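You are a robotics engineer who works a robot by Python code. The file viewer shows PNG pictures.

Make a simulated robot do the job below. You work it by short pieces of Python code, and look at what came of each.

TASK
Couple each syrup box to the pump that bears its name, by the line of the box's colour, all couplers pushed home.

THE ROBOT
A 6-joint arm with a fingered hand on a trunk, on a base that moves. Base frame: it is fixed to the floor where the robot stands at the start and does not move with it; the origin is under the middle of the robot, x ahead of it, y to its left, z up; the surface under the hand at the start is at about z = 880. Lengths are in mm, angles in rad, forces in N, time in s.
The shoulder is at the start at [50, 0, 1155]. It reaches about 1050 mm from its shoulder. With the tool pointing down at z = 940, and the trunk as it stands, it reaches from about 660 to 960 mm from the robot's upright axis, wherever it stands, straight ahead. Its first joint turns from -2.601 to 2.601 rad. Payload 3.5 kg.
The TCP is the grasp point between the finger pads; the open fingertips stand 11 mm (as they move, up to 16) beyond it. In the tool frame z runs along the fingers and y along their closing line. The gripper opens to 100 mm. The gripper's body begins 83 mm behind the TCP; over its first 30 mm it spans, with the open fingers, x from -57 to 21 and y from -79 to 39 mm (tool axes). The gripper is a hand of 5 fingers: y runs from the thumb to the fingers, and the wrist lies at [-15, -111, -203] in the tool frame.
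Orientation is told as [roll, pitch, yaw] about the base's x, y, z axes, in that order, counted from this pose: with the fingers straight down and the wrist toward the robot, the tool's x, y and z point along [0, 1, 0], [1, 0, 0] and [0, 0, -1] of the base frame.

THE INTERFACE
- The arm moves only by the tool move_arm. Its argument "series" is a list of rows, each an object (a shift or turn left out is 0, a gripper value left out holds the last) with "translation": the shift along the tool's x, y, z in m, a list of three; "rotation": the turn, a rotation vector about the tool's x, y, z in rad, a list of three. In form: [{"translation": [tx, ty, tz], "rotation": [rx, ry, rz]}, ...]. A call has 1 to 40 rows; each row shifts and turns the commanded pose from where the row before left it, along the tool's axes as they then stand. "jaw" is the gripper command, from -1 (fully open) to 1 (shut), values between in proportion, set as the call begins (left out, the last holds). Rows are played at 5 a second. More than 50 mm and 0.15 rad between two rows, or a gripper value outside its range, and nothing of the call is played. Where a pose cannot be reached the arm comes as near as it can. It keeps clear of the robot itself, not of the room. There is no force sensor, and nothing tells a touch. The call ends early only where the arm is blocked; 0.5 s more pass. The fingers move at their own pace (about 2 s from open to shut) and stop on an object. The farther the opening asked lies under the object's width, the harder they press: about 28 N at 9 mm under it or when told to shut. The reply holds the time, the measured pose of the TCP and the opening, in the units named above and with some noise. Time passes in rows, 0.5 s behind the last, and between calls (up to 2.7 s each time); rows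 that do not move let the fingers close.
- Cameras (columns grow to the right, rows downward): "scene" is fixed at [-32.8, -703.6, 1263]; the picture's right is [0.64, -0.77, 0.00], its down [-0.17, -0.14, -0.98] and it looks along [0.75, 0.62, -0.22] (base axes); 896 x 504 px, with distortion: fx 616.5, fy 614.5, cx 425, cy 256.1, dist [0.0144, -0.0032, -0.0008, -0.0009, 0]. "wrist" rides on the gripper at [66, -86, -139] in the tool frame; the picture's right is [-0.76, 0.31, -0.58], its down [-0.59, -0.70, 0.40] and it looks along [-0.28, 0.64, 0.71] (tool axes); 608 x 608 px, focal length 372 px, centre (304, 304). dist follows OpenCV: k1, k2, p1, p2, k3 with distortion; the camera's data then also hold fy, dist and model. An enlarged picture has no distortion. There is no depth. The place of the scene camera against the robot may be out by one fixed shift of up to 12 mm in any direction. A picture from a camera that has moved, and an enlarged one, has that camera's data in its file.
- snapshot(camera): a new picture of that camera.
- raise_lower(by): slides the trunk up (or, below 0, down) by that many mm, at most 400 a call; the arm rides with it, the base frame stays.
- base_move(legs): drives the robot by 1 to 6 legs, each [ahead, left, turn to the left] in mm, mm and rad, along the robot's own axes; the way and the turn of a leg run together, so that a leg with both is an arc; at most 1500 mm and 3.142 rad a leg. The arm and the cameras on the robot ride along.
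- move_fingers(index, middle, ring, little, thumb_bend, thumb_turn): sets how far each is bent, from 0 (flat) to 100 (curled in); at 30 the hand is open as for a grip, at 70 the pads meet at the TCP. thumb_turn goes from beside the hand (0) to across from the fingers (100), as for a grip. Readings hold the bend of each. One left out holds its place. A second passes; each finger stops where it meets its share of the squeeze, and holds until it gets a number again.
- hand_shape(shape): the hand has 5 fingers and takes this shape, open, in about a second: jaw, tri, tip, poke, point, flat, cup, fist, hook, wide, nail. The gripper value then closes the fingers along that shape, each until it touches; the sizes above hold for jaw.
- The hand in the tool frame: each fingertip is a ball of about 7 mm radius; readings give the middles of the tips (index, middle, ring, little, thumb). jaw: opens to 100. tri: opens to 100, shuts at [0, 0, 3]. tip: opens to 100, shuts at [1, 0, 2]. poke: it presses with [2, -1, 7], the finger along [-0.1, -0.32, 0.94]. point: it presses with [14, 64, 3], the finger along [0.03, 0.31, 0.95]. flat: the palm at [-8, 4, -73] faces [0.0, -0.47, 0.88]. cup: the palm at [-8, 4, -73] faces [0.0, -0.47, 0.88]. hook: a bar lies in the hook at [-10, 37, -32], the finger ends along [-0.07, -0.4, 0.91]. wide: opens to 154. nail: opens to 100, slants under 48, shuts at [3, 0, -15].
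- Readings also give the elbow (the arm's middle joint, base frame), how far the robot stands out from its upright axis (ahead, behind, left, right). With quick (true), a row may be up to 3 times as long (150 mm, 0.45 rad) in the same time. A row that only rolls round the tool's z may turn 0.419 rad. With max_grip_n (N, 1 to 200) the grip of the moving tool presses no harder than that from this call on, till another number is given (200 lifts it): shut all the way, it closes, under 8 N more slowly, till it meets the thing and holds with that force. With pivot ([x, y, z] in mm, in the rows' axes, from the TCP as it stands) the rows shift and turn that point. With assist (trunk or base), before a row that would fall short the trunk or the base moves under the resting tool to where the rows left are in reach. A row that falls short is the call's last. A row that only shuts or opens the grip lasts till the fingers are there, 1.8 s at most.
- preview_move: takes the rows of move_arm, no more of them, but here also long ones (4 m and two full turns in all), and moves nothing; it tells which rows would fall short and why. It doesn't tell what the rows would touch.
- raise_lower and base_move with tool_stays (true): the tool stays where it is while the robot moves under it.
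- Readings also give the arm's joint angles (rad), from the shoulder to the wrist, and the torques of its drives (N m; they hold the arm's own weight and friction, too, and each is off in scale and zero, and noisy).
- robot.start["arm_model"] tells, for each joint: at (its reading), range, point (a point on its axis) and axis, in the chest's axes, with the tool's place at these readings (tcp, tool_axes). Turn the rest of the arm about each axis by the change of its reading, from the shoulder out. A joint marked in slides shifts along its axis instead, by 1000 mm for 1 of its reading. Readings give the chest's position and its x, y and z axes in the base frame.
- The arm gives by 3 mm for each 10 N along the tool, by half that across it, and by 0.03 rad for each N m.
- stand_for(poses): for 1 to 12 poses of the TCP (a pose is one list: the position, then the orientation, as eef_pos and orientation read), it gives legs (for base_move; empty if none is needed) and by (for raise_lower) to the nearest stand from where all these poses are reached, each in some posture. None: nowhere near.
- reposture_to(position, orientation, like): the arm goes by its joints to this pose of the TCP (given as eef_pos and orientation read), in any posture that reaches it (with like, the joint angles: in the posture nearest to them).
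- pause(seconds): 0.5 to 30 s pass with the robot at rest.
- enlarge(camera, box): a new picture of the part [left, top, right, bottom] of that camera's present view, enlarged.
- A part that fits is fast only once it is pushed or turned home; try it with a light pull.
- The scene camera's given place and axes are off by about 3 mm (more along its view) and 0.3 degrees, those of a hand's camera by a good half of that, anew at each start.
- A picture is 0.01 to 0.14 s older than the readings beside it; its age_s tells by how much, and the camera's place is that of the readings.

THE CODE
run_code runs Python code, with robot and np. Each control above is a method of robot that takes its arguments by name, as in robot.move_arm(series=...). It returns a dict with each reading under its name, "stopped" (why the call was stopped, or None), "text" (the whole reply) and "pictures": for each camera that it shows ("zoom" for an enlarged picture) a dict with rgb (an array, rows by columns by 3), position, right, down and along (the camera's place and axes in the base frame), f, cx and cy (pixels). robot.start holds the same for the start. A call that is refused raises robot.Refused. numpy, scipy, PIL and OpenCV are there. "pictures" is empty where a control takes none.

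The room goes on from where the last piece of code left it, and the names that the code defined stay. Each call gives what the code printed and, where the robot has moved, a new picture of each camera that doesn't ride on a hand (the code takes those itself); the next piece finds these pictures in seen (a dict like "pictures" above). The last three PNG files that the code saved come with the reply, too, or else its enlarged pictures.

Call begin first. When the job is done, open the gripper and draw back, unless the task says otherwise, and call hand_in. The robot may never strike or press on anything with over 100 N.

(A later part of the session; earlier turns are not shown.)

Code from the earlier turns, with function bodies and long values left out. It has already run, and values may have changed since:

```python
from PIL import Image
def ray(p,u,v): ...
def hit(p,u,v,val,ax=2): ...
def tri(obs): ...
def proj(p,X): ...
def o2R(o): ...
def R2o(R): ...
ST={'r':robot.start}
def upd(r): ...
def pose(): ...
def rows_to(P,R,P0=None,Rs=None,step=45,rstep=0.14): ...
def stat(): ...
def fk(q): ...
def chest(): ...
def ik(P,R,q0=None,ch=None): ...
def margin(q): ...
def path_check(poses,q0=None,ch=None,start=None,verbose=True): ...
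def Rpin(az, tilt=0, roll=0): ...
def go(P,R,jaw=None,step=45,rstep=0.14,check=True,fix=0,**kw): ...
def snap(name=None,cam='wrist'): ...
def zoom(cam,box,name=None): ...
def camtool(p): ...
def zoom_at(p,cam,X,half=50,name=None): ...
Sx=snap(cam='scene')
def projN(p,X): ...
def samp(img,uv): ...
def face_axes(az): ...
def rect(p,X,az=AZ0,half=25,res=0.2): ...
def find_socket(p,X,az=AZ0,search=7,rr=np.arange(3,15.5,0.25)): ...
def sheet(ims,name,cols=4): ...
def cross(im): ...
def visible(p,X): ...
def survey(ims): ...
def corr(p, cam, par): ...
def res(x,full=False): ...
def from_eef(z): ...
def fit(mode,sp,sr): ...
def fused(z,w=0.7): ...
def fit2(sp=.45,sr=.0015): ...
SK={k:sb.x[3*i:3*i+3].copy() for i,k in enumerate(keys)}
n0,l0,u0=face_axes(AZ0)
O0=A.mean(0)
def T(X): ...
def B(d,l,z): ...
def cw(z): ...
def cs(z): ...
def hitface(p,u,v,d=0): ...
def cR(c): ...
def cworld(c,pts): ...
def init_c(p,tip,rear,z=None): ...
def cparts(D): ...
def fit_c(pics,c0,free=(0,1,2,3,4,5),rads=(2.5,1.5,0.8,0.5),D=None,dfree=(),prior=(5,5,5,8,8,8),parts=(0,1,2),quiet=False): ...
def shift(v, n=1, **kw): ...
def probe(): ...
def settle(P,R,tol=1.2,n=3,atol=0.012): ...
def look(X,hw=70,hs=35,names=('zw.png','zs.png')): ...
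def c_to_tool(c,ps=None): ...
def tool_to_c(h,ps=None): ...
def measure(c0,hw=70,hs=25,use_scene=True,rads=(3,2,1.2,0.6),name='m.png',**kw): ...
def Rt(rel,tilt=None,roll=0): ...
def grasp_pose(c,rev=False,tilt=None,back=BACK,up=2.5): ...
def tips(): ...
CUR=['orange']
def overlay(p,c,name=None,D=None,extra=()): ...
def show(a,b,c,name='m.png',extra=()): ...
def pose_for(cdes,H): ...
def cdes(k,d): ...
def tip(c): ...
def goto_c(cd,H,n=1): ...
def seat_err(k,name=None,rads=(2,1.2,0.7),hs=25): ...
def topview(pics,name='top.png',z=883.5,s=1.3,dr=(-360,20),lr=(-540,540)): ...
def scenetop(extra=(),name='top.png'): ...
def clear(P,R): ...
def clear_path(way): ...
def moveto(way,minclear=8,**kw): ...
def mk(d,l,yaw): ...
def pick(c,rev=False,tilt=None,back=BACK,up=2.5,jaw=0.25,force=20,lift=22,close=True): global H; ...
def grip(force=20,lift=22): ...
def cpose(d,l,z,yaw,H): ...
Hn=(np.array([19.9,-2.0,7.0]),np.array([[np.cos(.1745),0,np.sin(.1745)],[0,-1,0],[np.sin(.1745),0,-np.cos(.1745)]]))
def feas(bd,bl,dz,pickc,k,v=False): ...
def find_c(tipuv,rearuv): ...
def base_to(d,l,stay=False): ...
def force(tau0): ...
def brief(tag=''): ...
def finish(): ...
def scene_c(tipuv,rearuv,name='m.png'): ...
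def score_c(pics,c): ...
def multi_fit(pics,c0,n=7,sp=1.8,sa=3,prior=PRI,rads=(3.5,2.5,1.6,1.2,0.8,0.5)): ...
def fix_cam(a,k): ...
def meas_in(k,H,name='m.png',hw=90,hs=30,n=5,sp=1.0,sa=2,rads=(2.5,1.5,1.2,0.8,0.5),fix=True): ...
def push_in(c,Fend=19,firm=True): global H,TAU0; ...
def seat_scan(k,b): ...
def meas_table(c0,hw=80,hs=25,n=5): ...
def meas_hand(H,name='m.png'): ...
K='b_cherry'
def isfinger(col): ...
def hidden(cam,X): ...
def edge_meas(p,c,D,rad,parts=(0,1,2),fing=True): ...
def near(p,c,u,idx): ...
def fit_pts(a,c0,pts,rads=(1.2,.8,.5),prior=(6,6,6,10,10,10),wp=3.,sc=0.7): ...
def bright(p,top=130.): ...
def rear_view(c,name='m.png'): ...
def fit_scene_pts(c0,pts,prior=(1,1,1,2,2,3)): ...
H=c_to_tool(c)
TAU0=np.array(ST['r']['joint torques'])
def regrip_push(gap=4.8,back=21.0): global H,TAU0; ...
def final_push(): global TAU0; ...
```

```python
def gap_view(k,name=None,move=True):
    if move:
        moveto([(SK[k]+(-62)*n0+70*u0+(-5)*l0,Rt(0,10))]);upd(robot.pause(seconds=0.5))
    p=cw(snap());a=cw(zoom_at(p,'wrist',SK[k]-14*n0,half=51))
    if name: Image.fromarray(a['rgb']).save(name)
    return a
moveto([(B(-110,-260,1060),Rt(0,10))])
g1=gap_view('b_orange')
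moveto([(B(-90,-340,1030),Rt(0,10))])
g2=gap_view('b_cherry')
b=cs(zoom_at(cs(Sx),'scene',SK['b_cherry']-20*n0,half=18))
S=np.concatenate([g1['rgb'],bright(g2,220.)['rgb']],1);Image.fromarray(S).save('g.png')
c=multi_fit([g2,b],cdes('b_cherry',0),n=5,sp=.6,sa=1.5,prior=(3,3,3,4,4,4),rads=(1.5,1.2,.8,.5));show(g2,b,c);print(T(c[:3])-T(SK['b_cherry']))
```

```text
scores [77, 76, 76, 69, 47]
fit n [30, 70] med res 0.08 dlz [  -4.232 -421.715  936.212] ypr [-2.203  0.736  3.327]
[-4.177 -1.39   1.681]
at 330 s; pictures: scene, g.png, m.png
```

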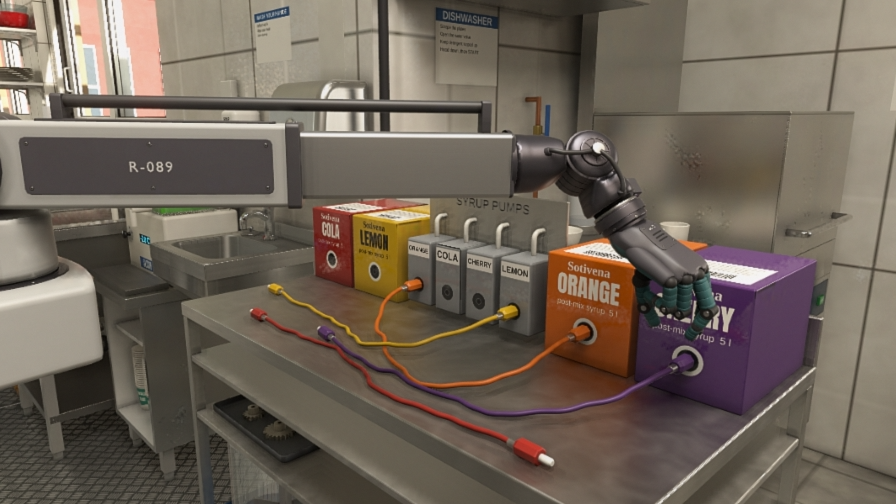

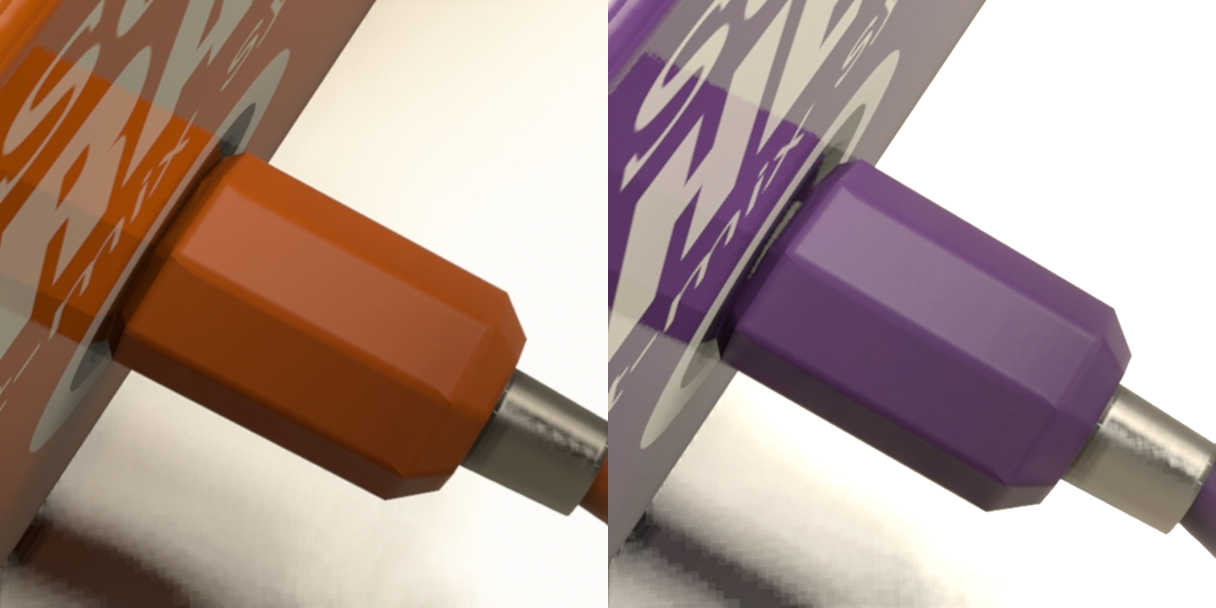

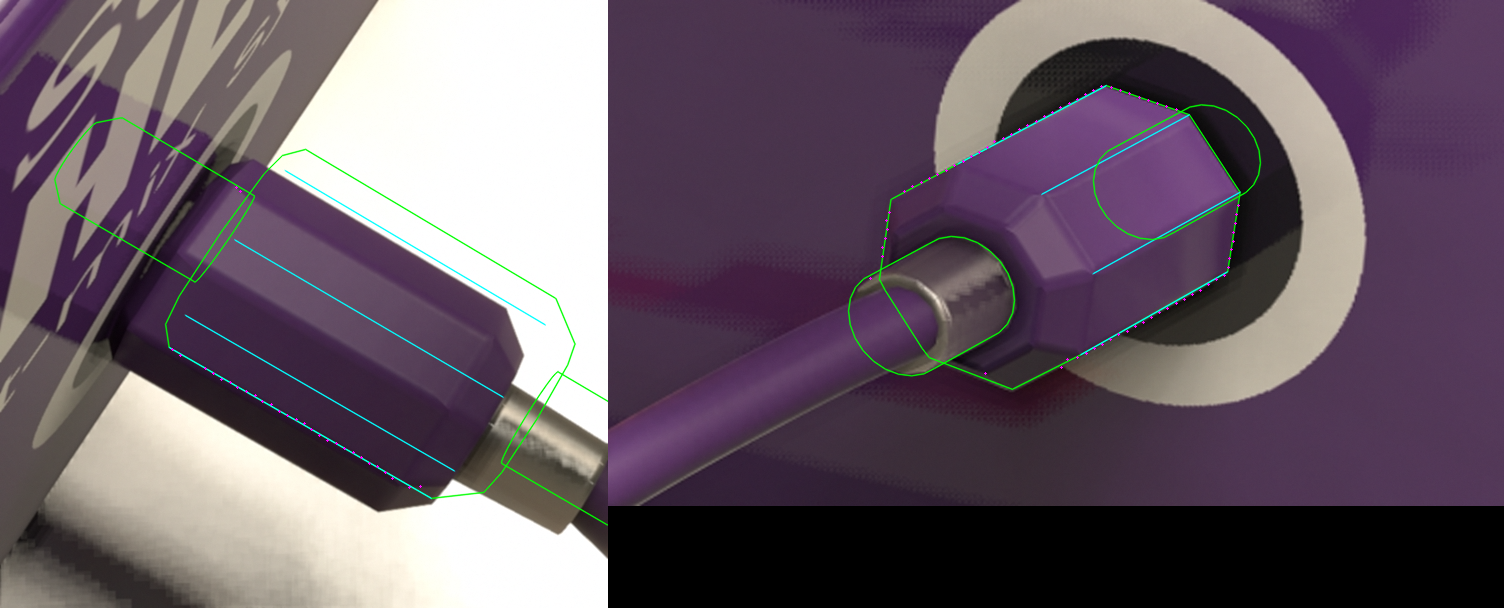

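```python
moveto([(B(-130,-380,1080),Rt(0,10)),(B(-130,-150,1120),Rt(45,0))])
way=[(B(-100,100,1130),Rt(110,0)),(B(-150,400,1130),Rt(175,-5)),(B(-260,520,1130),Rt(225,-10))]
print(clear_path(way));w,_=path_check(way)
if w>0.03:
    moveto(way);p=snap('w.png');print(T(p['position']),T(O0+p['along']))
```

```text
(126.0, 7)
[ 757.295   54.693 1130.   ] q [ 0.216  1.814  0.     0.029  0.277 -1.228 -0.456] margin 0.06 minq5 1.17
[ 744.608  358.566 1130.   ] q [-0.231  1.786  0.     0.097  0.547 -1.427 -1.138] margin 0.14 minq5 1.25
[ 650.217  491.195 1130.   ] q [-0.469  1.772  0.     0.129  0.673 -1.709 -1.704] margin 0.30 minq5 1.48
off [-62.083  87.295  -0.5  ] 0.5888960498350931
[-249.532  339.622 1262.   ] [ 0.225  0.703 -0.675]
at 340 s; pictures: scene, w.png
```

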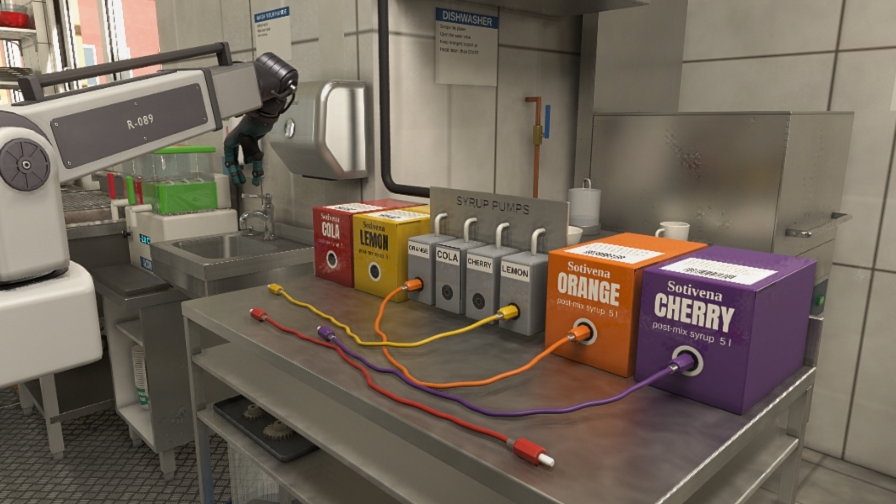

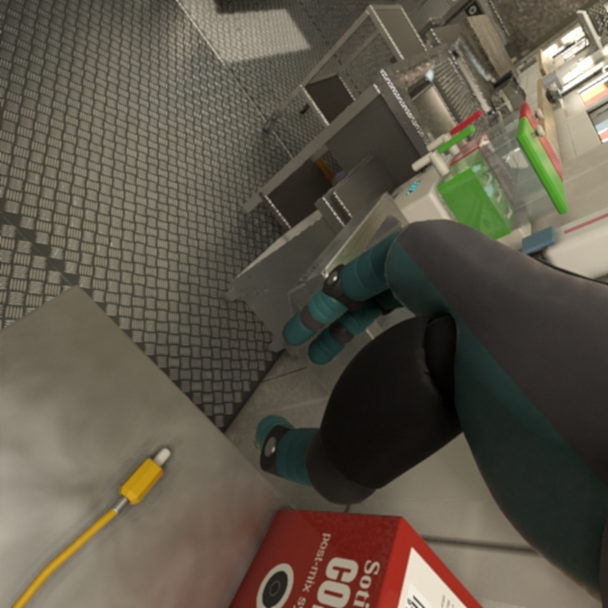

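```python
r=upd(robot.pause(seconds=0.5));print(r['text'])
print(robot.preview_move(series=rows_to(B(-260,520,1130),Rt(225,-10)))['text'])
```

```text
clock: 340.5
eef_pos: [712.2, 404.0, 1130.5]
orientation: [-0.112, -0.004, 1.647]
grip_width: 37.8
shape: tri
bend: [56.0, 56.0, 94.0, 96.0, 54.0, 100.0]
fingertips: [[8.2, 24.4, 4.4], [-9.5, 24.5, 4.6], [-23.8, -17.0, -40.8], [-33.6, -15.8, -48.8], [0.1, -26.8, 1.9]]
joint angles: [-0.302, 1.785, 0.0, 0.103, 0.607, -1.522, -1.33]
joint torques: [0.01, 15.61, 0.42, 5.42, 0.79, 0.23, -0.12]
elbow: [620.1, 260.8, 1310.7]
trunk travel left (down, up): [-706.0, 4.0]
robot x, y, heading: [119.9, 123.0, 0.0]
stands out: [644.0, 343.0, 342.0, 313.0]
chest position: [119.3, 122.8, 1209.9]
chest axes: [[1.0, 0.0004, 0.0007], [-0.0004, 1.0, -0.0011], [-0.0007, 0.0011, 1.0]]
would fall short: row 1, 2, 3, 4, 5 (row 1: the arm would meet the robot's body; short by 21.0 mm and 0.122 rad; another posture of the arm reaches the last pose; with assist the robot looks for a place from which the rows are in reach)
fingertips at the last pose, as now bent (base frame): [[630.0, 505.0, 1124.0], [643.0, 515.0, 1127.0], [674.0, 486.0, 1174.0], [679.0, 491.0, 1184.0], [668.0, 468.0, 1128.0]]
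at 340 s; pictures: scene
```

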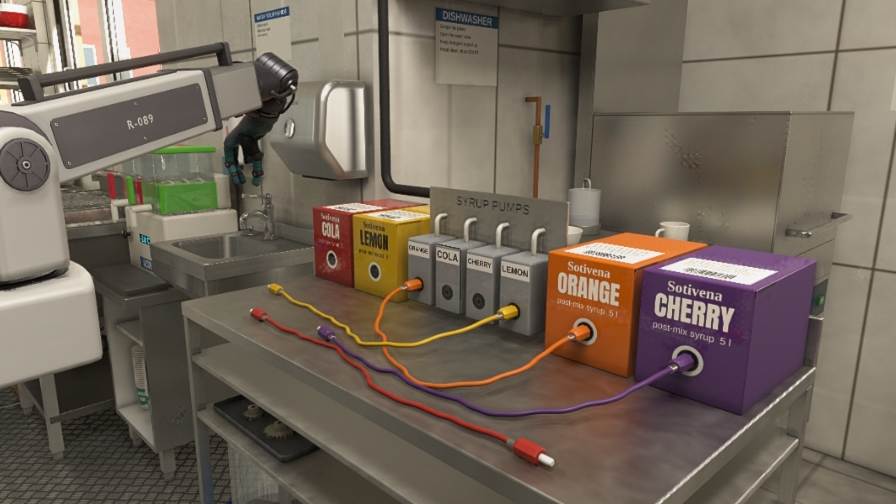

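```python
def moveto(way,minclear=8,**kw):
    w,q=path_check(way,verbose=False);cl=clear_path(way)
    if w<0.02 or cl[0]<minclear: path_check(way);raise RuntimeError('margin %s %s'%(w,cl))
    for P,R in way:
        r=go(P,R,**kw)
        if r.get('stopped') or np.linalg.norm(pose()[0]-P)>10: print(r['text']);raise RuntimeError('stopped or short')
moveto([(B(-90,330,1130),Rt(130,0)),(B(-60,200,1120),Rt(80,10))])
base_to(-845,310)
CUR[0]='purple'
c0=scene_c((318,328),(334,339))
P,R=grasp_pose(c0,back=20)
way=[(P+[0,0,55]-8*n0,R)]
path_check(way+[(P,R),pose_for(cdes('p_cherry',3),Hn)]);moveto(way);upd(robot.pause(seconds=0.5))
cPL,a,b=meas_table(c0,n=7)
```

```text
base [-841.119  309.464    0.   ] 0.0 tcp [-162.334  420.572 1121.4  ]
init [-223.204  129.406  889.7  ] 80.15715776499343
fit n [91] med res 0.09 dlz [-223.388  125.992  889.7  ] ypr [79.189  0.     0.   ]
[623.965  77.628 947.2  ] q [ 0.616  1.439  0.     0.024  0.416 -0.888 -0.419] margin 0.01 minq5 0.89
[631.904  76.643 892.2  ] q [ 0.609  1.335  0.     0.041  0.45  -0.791 -0.468] margin 0.20 minq5 0.79
[821.46  -96.325 937.913] q [ 0.449  1.472  0.     0.29  -0.61  -1.16   1.464] margin 0.21 minq5 0.72
[623.965  77.628 947.2  ] q [ 0.616  1.439  0.     0.024  0.416 -0.888 -0.419] margin 0.01 minq5 0.89
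Traceback (most recent call last):
  File "code86", line 14, in <module>
    path_check(way+[(P,R),pose_for(cdes('p_cherry',3),Hn)]);moveto(way);upd(robot.pause(seconds=0.5))
                                                            ~~~~~~^^^^^
  File "code86", line 4, in moveto
    if w<0.02 or cl[0]<minclear: path_check(way);raise RuntimeError('margin %s %s'%(w,cl))
                                                 ^^^^^^^^^^^^^^^^^^^^^^^^^^^^^^^^^^^^^^^^^
RuntimeError: margin 0.013017678127818132 (148.3, 7)
at 347 s; pictures: scene, m.png
```

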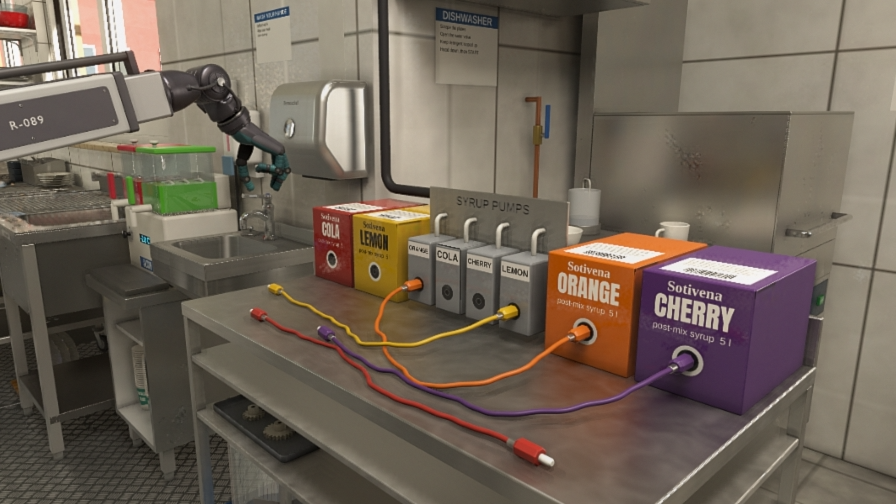

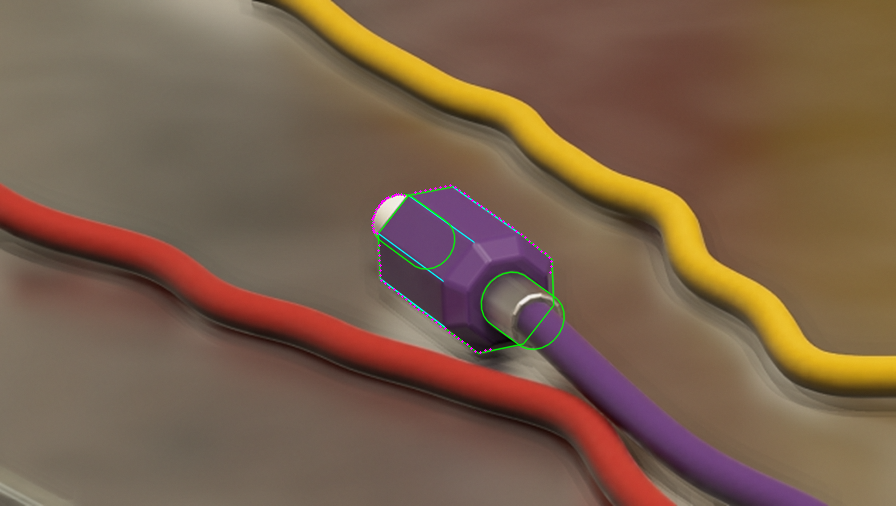

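```python
way=[(B(-150,200,1040),Rt(80)),(P+[0,0,55]-8*n0,R)]
moveto(way);upd(robot.pause(seconds=0.5))
cPL,a,b=meas_table(c0,n=7,hw=100)
def lateral(p,uvs,c,z=883.3):
    for uv in uvs: print(uv,(cR(c).T@(hit(p,*uv,z)-c[:3])).round(1))
```

```text
scores [156, 156, 155, 155, 155, 152, 152]
fit n [156, 78] med res 0.12 dlz [-223.473  126.886  889.419] ypr [78.431 -1.933  0.267]
at 351 s; pictures: scene, m.png
```

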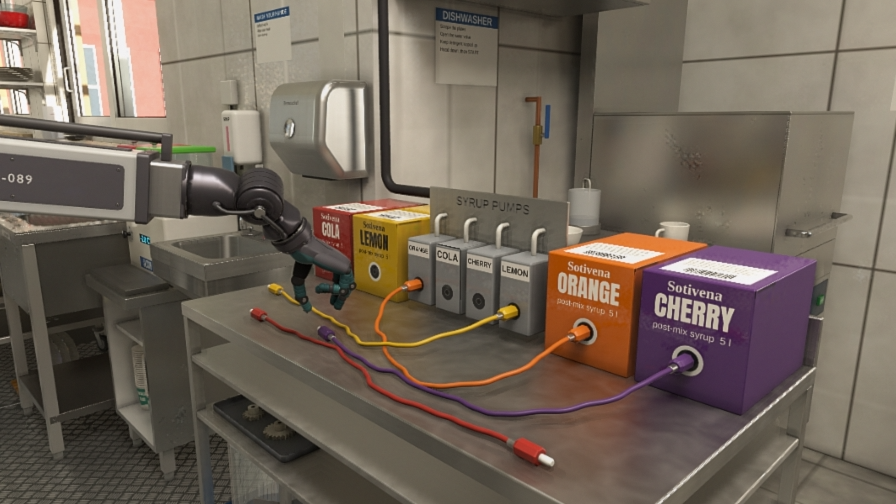

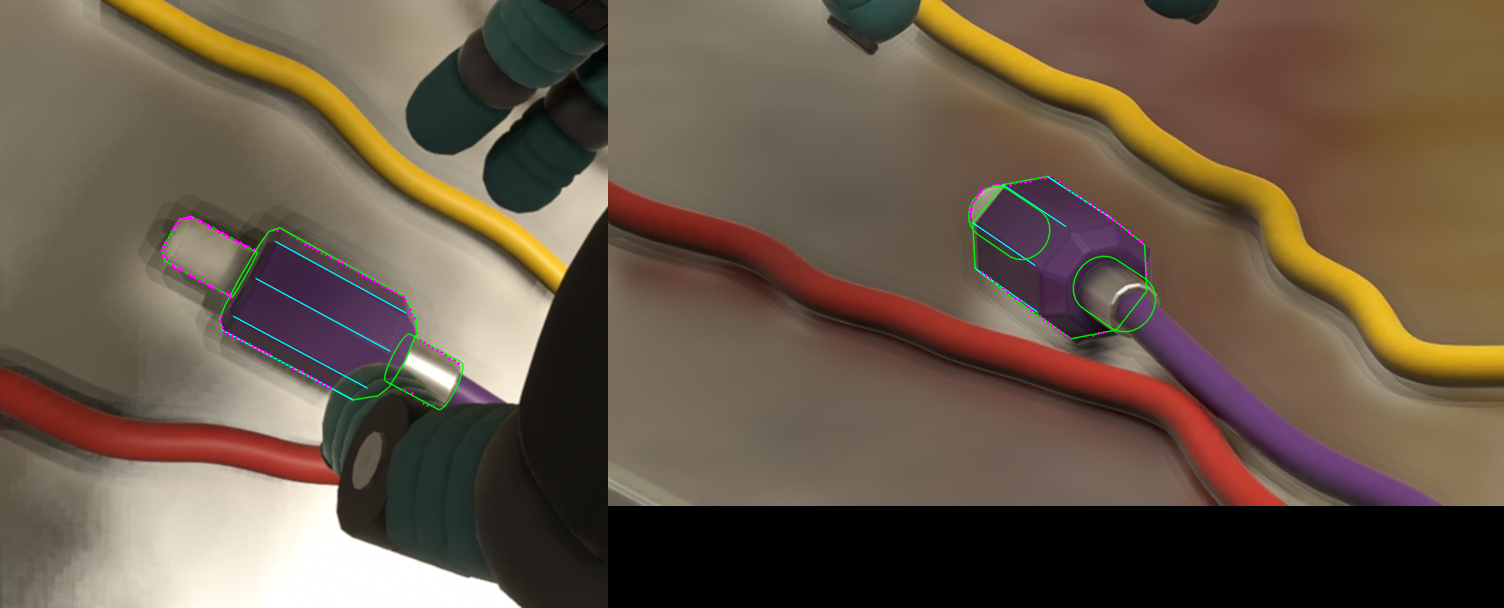

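```python
lateral(a,[(200,442),(260,453),(320,464),(400,170),(470,215)],cPL)
lateral(b,[(890-608,305),(970-608,337),(1050-608,362),(1150-608,395)],cPL)
```

```text
(200, 442) [-7.7 29.2 -6.5]
(260, 453) [-18.5  26.   -6.9]
(320, 464) [-29.7  22.6  -7.2]
(400, 170) [-20.  -41.9  -6.6]
(470, 215) [-38.8 -41.   -7.2]
(282, 305) [-5.8 27.3 -6.4]
(362, 337) [-27.6  21.4  -7.2]
(442, 362) [-45.9  14.4  -7.7]
(542, 395) [-68.8   6.1  -8.5]
at 351 s; pictures: none, as the robot has not moved
```

```python
P,R=grasp_pose(cPL,back=19.5,tilt=12,up=2.8);ax=cR(cPL)[:,0].copy();ax[2]=0;sd=R[:,1]
P1=P+24*ax+1.5*sd
moveto([(P1+[0,0,25],R)],jaw=0.42,step=25);settle(P1+[0,0,25],R,tol=1.2)
go(P1+[0,0,3],R,step=8);settle(P1+[0,0,2.5],R,tol=1.2,n=2);tips()
go(P+1.5*sd+[0,0,2.3],R,step=5);tips();t0=ST['r']['joint torques'][1]
e=T(P+0.5*sd)-T(pose()[0]);shift((e[0]*.7,e[1]*.7,np.clip(e[2],-5,-1.5)-0.7),2);tips();print(ST['r']['joint torques'][1]-t0,T(pose()[0])-T(P))
a,b=look(P,hw=110,hs=28)
```

```text
off [-1.174  0.646 -2.8  ] 0.0058077796130892685
at [-221.112  130.832  918.   ] err [-0.008 -0.148  0.5  ] ang 0.002
at [-220.355  131.228  895.2  ] err [0.749 0.248 0.2  ] ang 0.005
tips dlz [[-196.3, 136.4, 893.4], [-200.6, 119.6, 889.9], [-242.3, 135.6, 891.9]] grip 29.1
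tips dlz [[-202.6, 113.5, 893.0], [-206.7, 96.7, 889.6], [-247.0, 114.1, 891.2]] grip 29.6
tips dlz [[-202.7, 113.0, 893.1], [-207.3, 96.2, 889.8], [-247.1, 113.6, 891.3]] grip 29.7
-3.1899999999999995 [ 0.681 -0.114  2.4  ]
at 358 s; pictures: scene, zw.png, zs.png
```

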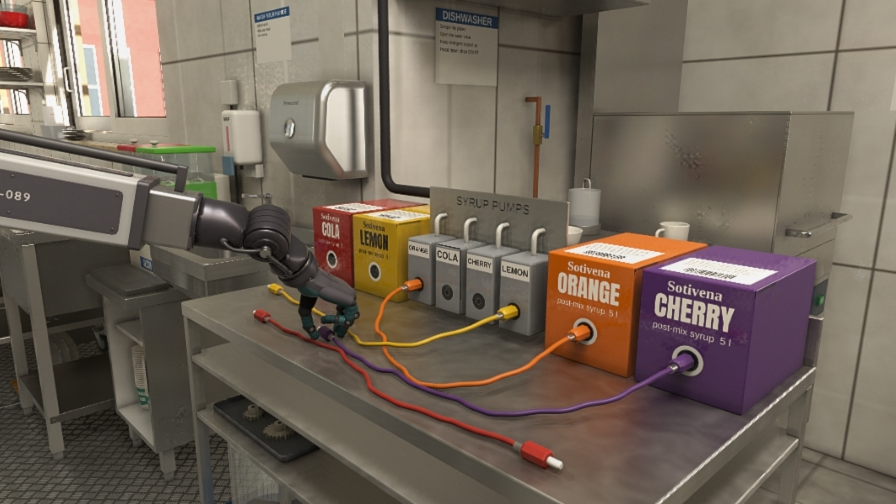

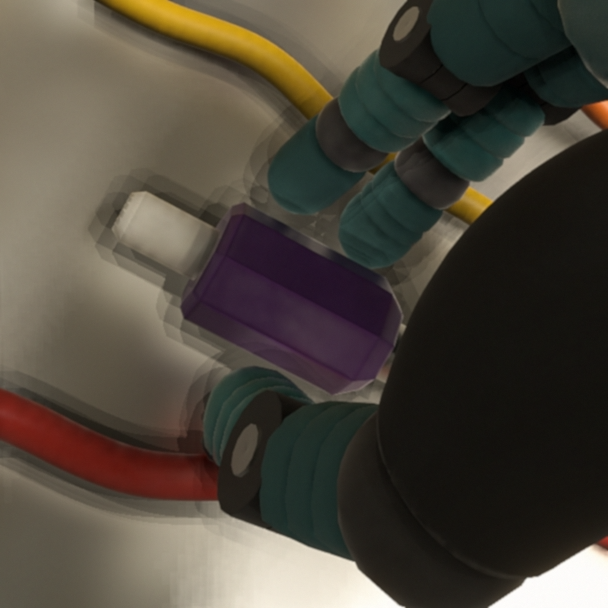

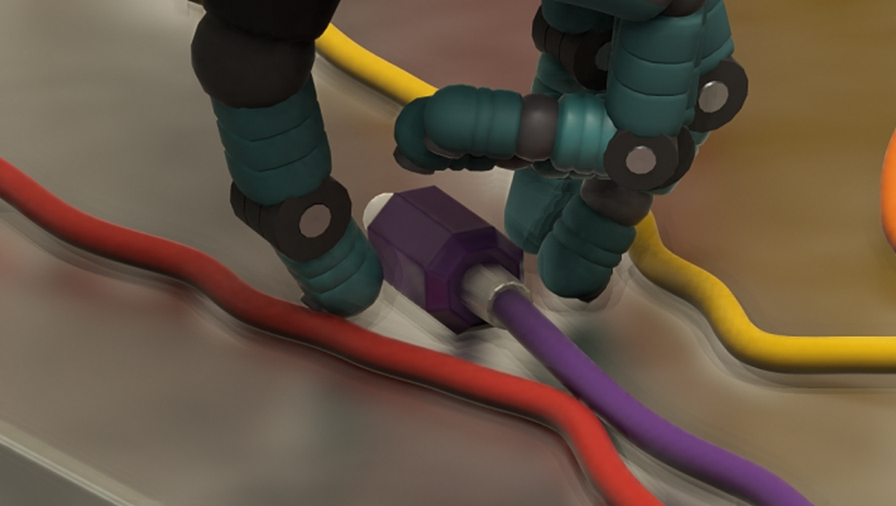

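```python
upd(robot.move_arm(series=[{}],jaw=0.52));t0=ST['r']['joint torques'][1]
shift((0,0,-2),1);tips();print(ST['r']['joint torques'][1]-t0)
H=c_to_tool(cPL);H[0][1]=-2
grip(20,25)
H=meas_hand(H);print(H[1])
```

```text
tips dlz [[-205.5, 112.1, 891.2], [-212.2, 94.8, 889.1], [-246.8, 111.0, 889.7]] grip 22.6
-4.65
tips dlz [[-211.6, 113.1, 892.0], [-215.2, 96.7, 888.7], [-242.3, 110.6, 889.2]] grip 13.1
tips dlz [[-210.2, 112.3, 912.5], [-213.6, 95.7, 908.5], [-242.3, 109.8, 910.7]] grip 14.5
scores [144, 144, 142, 141, 139, 42]
fit n [116, 56] med res 0.07 dlz [-223.609  123.766  911.42 ] ypr [77.699  0.856  0.992]
inhand [17.175 -1.039  6.663] ypr [-0.641  2.622  0.036] grip 14.5
[[ 0.98   0.02   0.196]
 [ 0.017 -1.     0.016]
 [ 0.197 -0.012 -0.98 ]]
at 363 s; pictures: scene, m.png
```

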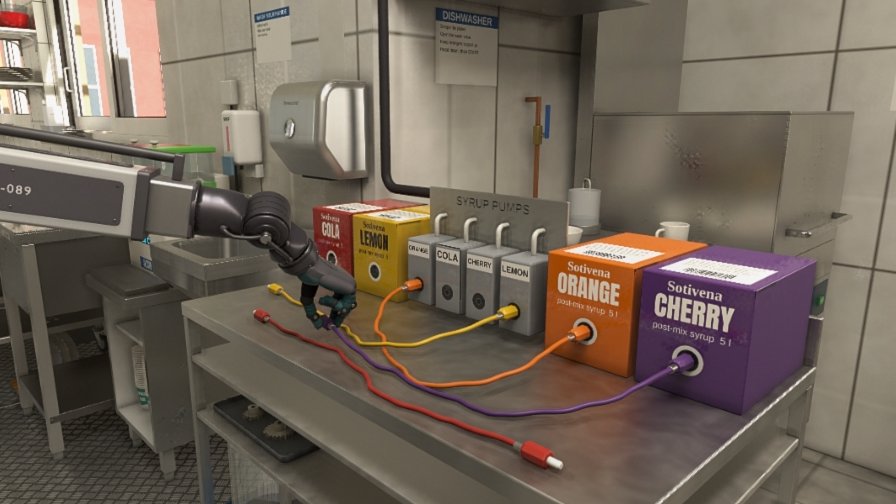

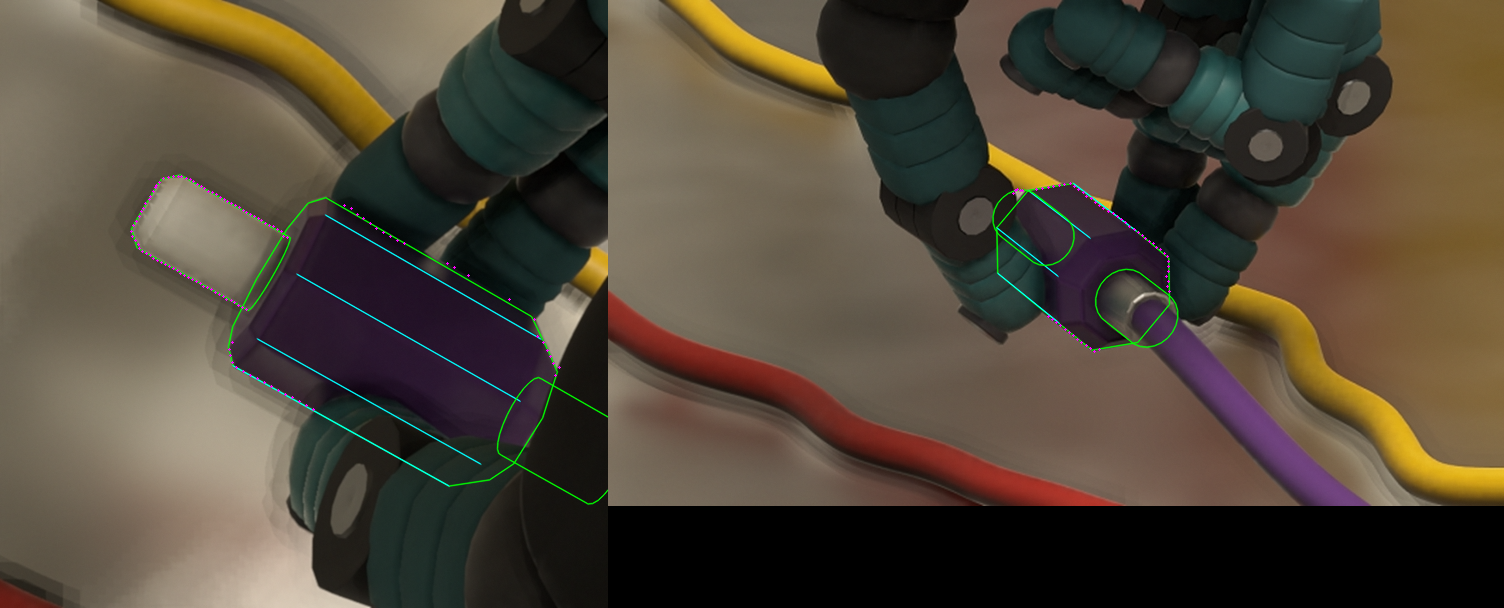

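```python
K='p_cherry'
way=[cpose(-195,122,960,62,H),cpose(-115,75,978,30,H),cpose(-62,0,962,8,H),pose_for(cdes(K,-44),H)]
print(clear_path(way));path_check(way+[pose_for(cdes(K,3),H)])
moveto(way,step=22,rstep=0.1);tips()
c,a,b=meas_in(K,H,hw=100,hs=28,sp=1.0,sa=3.5,n=8);print(c_to_tool(c)[1])
```

```text
(46.6, 7)
[656.371  72.636 963.175] q [ 0.542  1.468  0.     0.031  0.175 -0.798  0.039] margin 0.15 minq5 0.80
[723.14   23.471 981.175] q [ 0.436  1.512  0.     0.107 -0.368 -0.914  0.918] margin 0.26 minq5 0.80
[764.589 -50.817 965.175] q [ 0.446  1.496  0.     0.199 -0.568 -1.071  1.325] margin 0.67 minq5 0.98
[777.567 -90.173 937.649] q [ 0.469  1.462  0.     0.241 -0.618 -1.108  1.455] margin 0.45 minq5 1.11
[824.209 -95.959 937.649] q [ 0.448  1.468  0.     0.286 -0.622 -1.125  1.47 ] margin 0.23 minq5 1.13
tips dlz [[-53.3, -53.4, 937.9], [-70.4, -55.0, 932.4], [-62.0, -24.9, 935.0]] grip 12.5
cam fix [ 0.41  0.4  -0.16] score -0.014
scores [120, 118, 116, 64, 64, 61, 60, 60]
fit n [112, 60] med res 0.10 dlz [-43.811 -38.844 934.669] ypr [-0.081  1.434  0.049]
tip rel socket dlz [-27.898   1.104   0.595] pred [-27.758   0.009   1.131] grip 12.5 inhand [16.889 -2.125  7.458]
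[[ 0.984  0.018  0.177]
 [ 0.016 -1.     0.015]
 [ 0.177 -0.012 -0.984]]
at 368 s; pictures: scene, m.png
```

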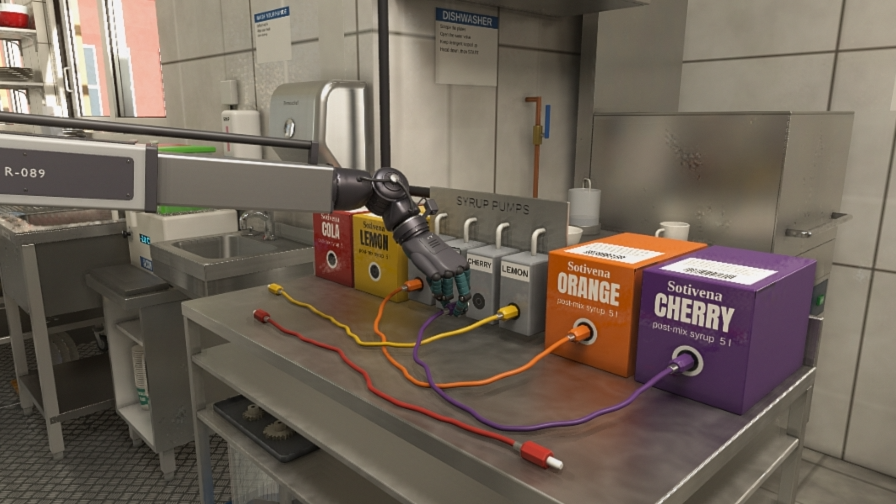

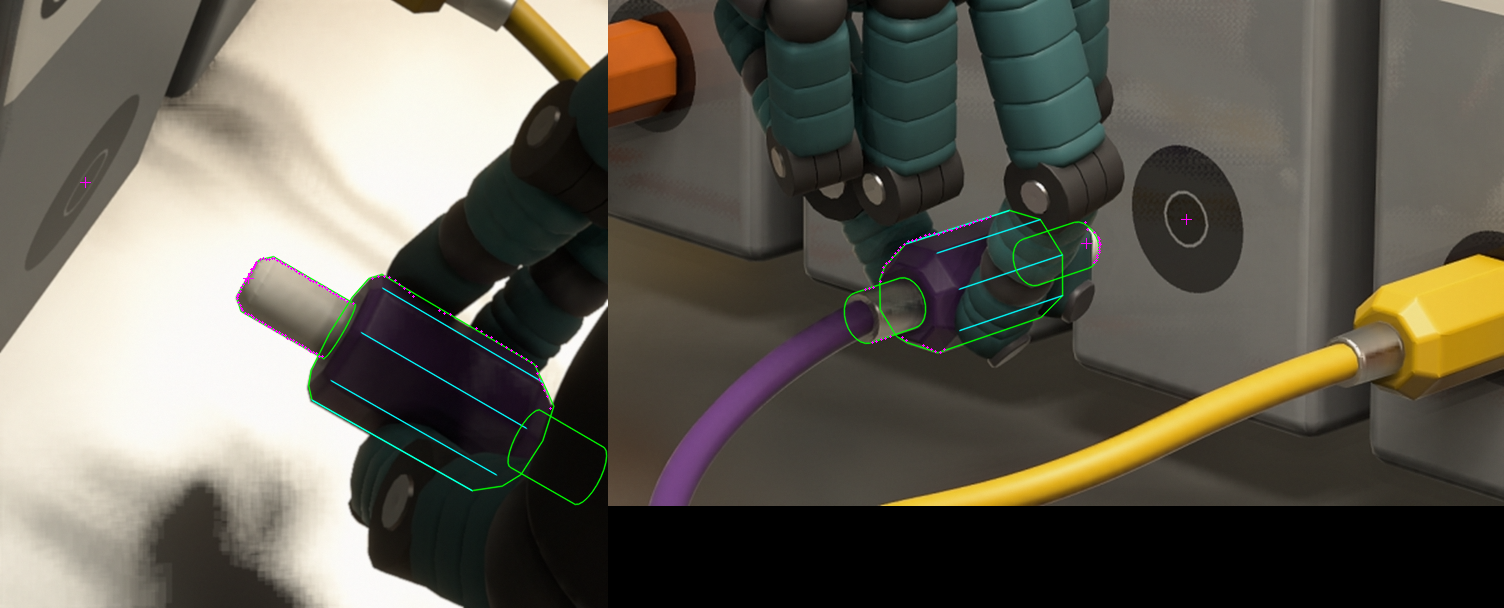

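```python
H=c_to_tool(c);goto_c(cdes(K,-21),H)
c,a,b=meas_in(K,H,hw=80,hs=22,sp=0.9,sa=2.5,n=7)
```

```text
scores [103, 58, 55, 52, 50, 50, 46]
fit n [93, 48] med res 0.09 dlz [-20.852 -40.673 935.046] ypr [ 0.958 -0.763  0.161]
tip rel socket dlz [-4.938 -0.435  0.358] pred [-4.059 -0.966 -0.25 ] grip 12.7 inhand [16.177 -2.363  6.493]
at 369 s; pictures: scene, m.png
```

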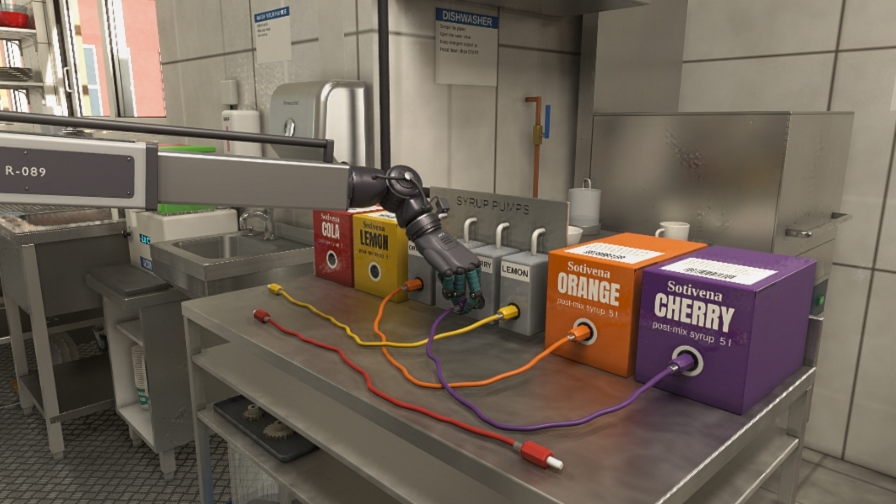

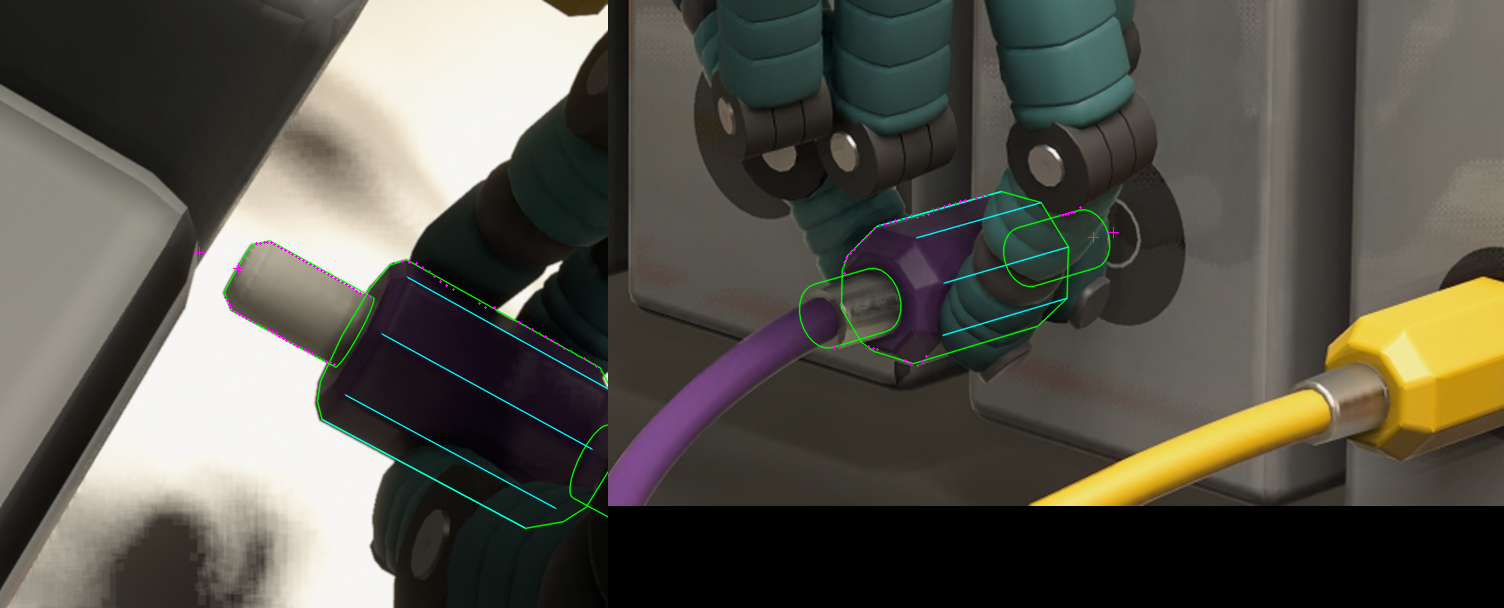

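```python
def to_detent(c):
    global H,TAU0
    H=c_to_tool(c);TAU0=np.array(ST['r']['joint torques']);e=T(tip(c))-T(SK[K])
    shift((-e[0]+1,-e[1],-e[2]),2);brief()
    for i in range(7):
        shift((3,0,0),2);fr,F=brief()
        if F[0]>6: break
    return fr[0]>-8.5
ok=to_detent(c);print(ok)
if ok: regrip_push()
a,b2=rear_view(cdes(K,-4.8))
```

```text
front [-15.6   1.5  -0.6] F [-1.   0.5  0.5] grip 12.7
 front [-12.1   0.5   0.9] F [1.1 1.8 0.6] grip 13.0
 front [-10.5   0.7   1.1] F [3.  0.8 0. ] grip 13.7
 front [-6.1  0.8  0.3] F [2.7 1.8 1.3] grip 14.3
 front [-6.   1.6  0.3] F [5.5 1.8 1.3] grip 14.3
 front [-3.5  0.8  0.2] F [9.  1.9 0.9] grip 13.0
True
 front [-3.5  0.8  0.2] F [9.  1.9 0.9] grip 13.0
ease front [-4.   0.6  0.4] F [ 3.3  0.6 -0.9] grip 13.1
at [-25.804 -39.117 937.3  ] err [-0.086  0.353 -0.774] ang 0.007
tips dlz [[-17.1, -63.4, 935.3], [-33.8, -63.8, 931.4], [-24.9, -14.1, 934.5]] grip 34.5
rear ring px [[357.0, 202.0], [394.0, 164.0], [447.0, 179.0], [483.0, 239.0], [483.0, 308.0], [445.0, 346.0], [393.0, 330.0], [357.0, 270.0], [349.0, 223.0], [377.0, 195.0], [416.0, 206.0], [443.0, 251.0], [442.0, 302.0], [414.0, 330.0], [376.0, 318.0], [349.0, 274.0]]
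at 377 s; pictures: scene, m.png
```

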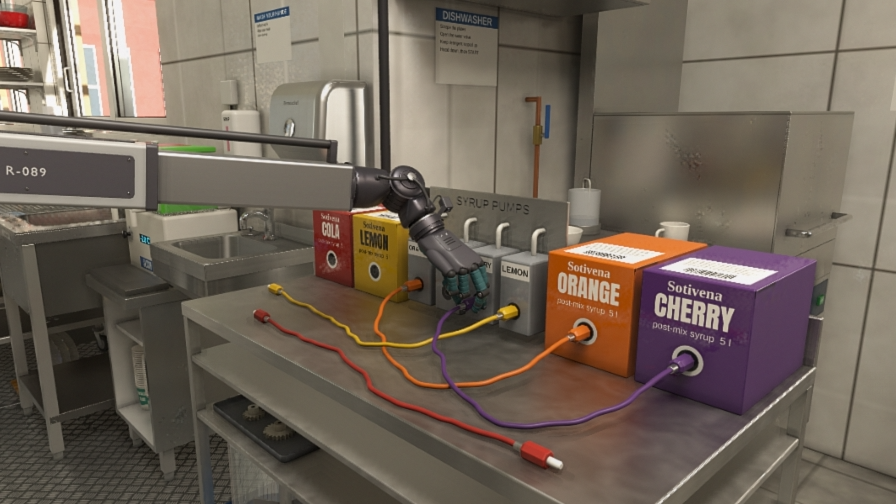

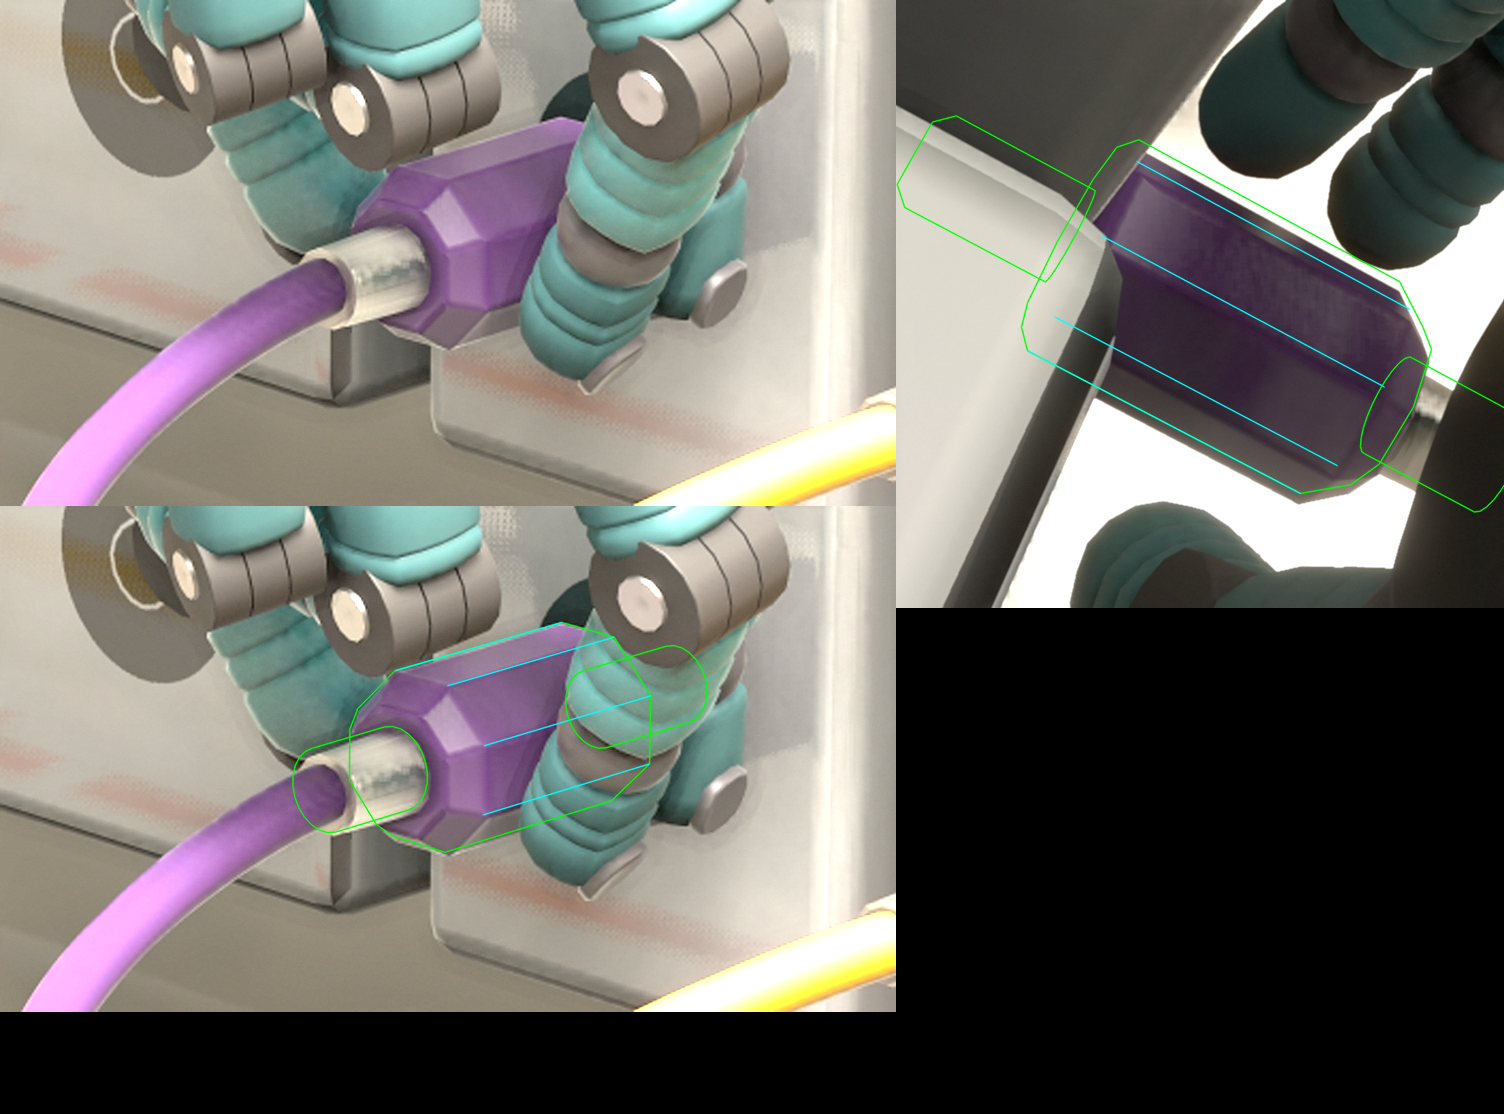

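```python
final_push()
a,b2=rear_view(cdes(K,0))
```

```text
front [-4.6 -0.1 -0.1] F [-2.5 -0.4 -0.5] grip 13.9
tips dlz [[-17.3, -53.5, 934.7], [-33.3, -53.3, 931.2], [-24.5, -24.4, 934.8]] grip 13.9
 front [-3.8 -1.4  0.7] F [ 1.8  0.8 -1.1] grip 13.9
 front [-1.9 -2.2  1.3] F [ 8.   0.5 -0.4] grip 13.9
 front [-2.  -2.4  1.2] F [13.7  1.6 -0.7] grip 13.6
 front [ 2.7 -1.4  0.6] F [10.1  2.2 -0.6] grip 13.7
 front [ 4.  -1.6  0.8] F [13.   0.7 -1. ] grip 13.9
tips dlz [[-7.1, -53.7, 937.5], [-25.8, -54.2, 932.0], [-19.3, -25.7, 935.5]] grip 13.9
rear ring px [[355.0, 209.0], [392.0, 171.0], [445.0, 186.0], [481.0, 246.0], [480.0, 315.0], [442.0, 352.0], [390.0, 336.0], [354.0, 277.0], [347.0, 230.0], [375.0, 202.0], [414.0, 213.0], [441.0, 257.0], [440.0, 308.0], [412.0, 336.0], [374.0, 324.0], [347.0, 280.0]]
at 383 s; pictures: scene, m.png
```

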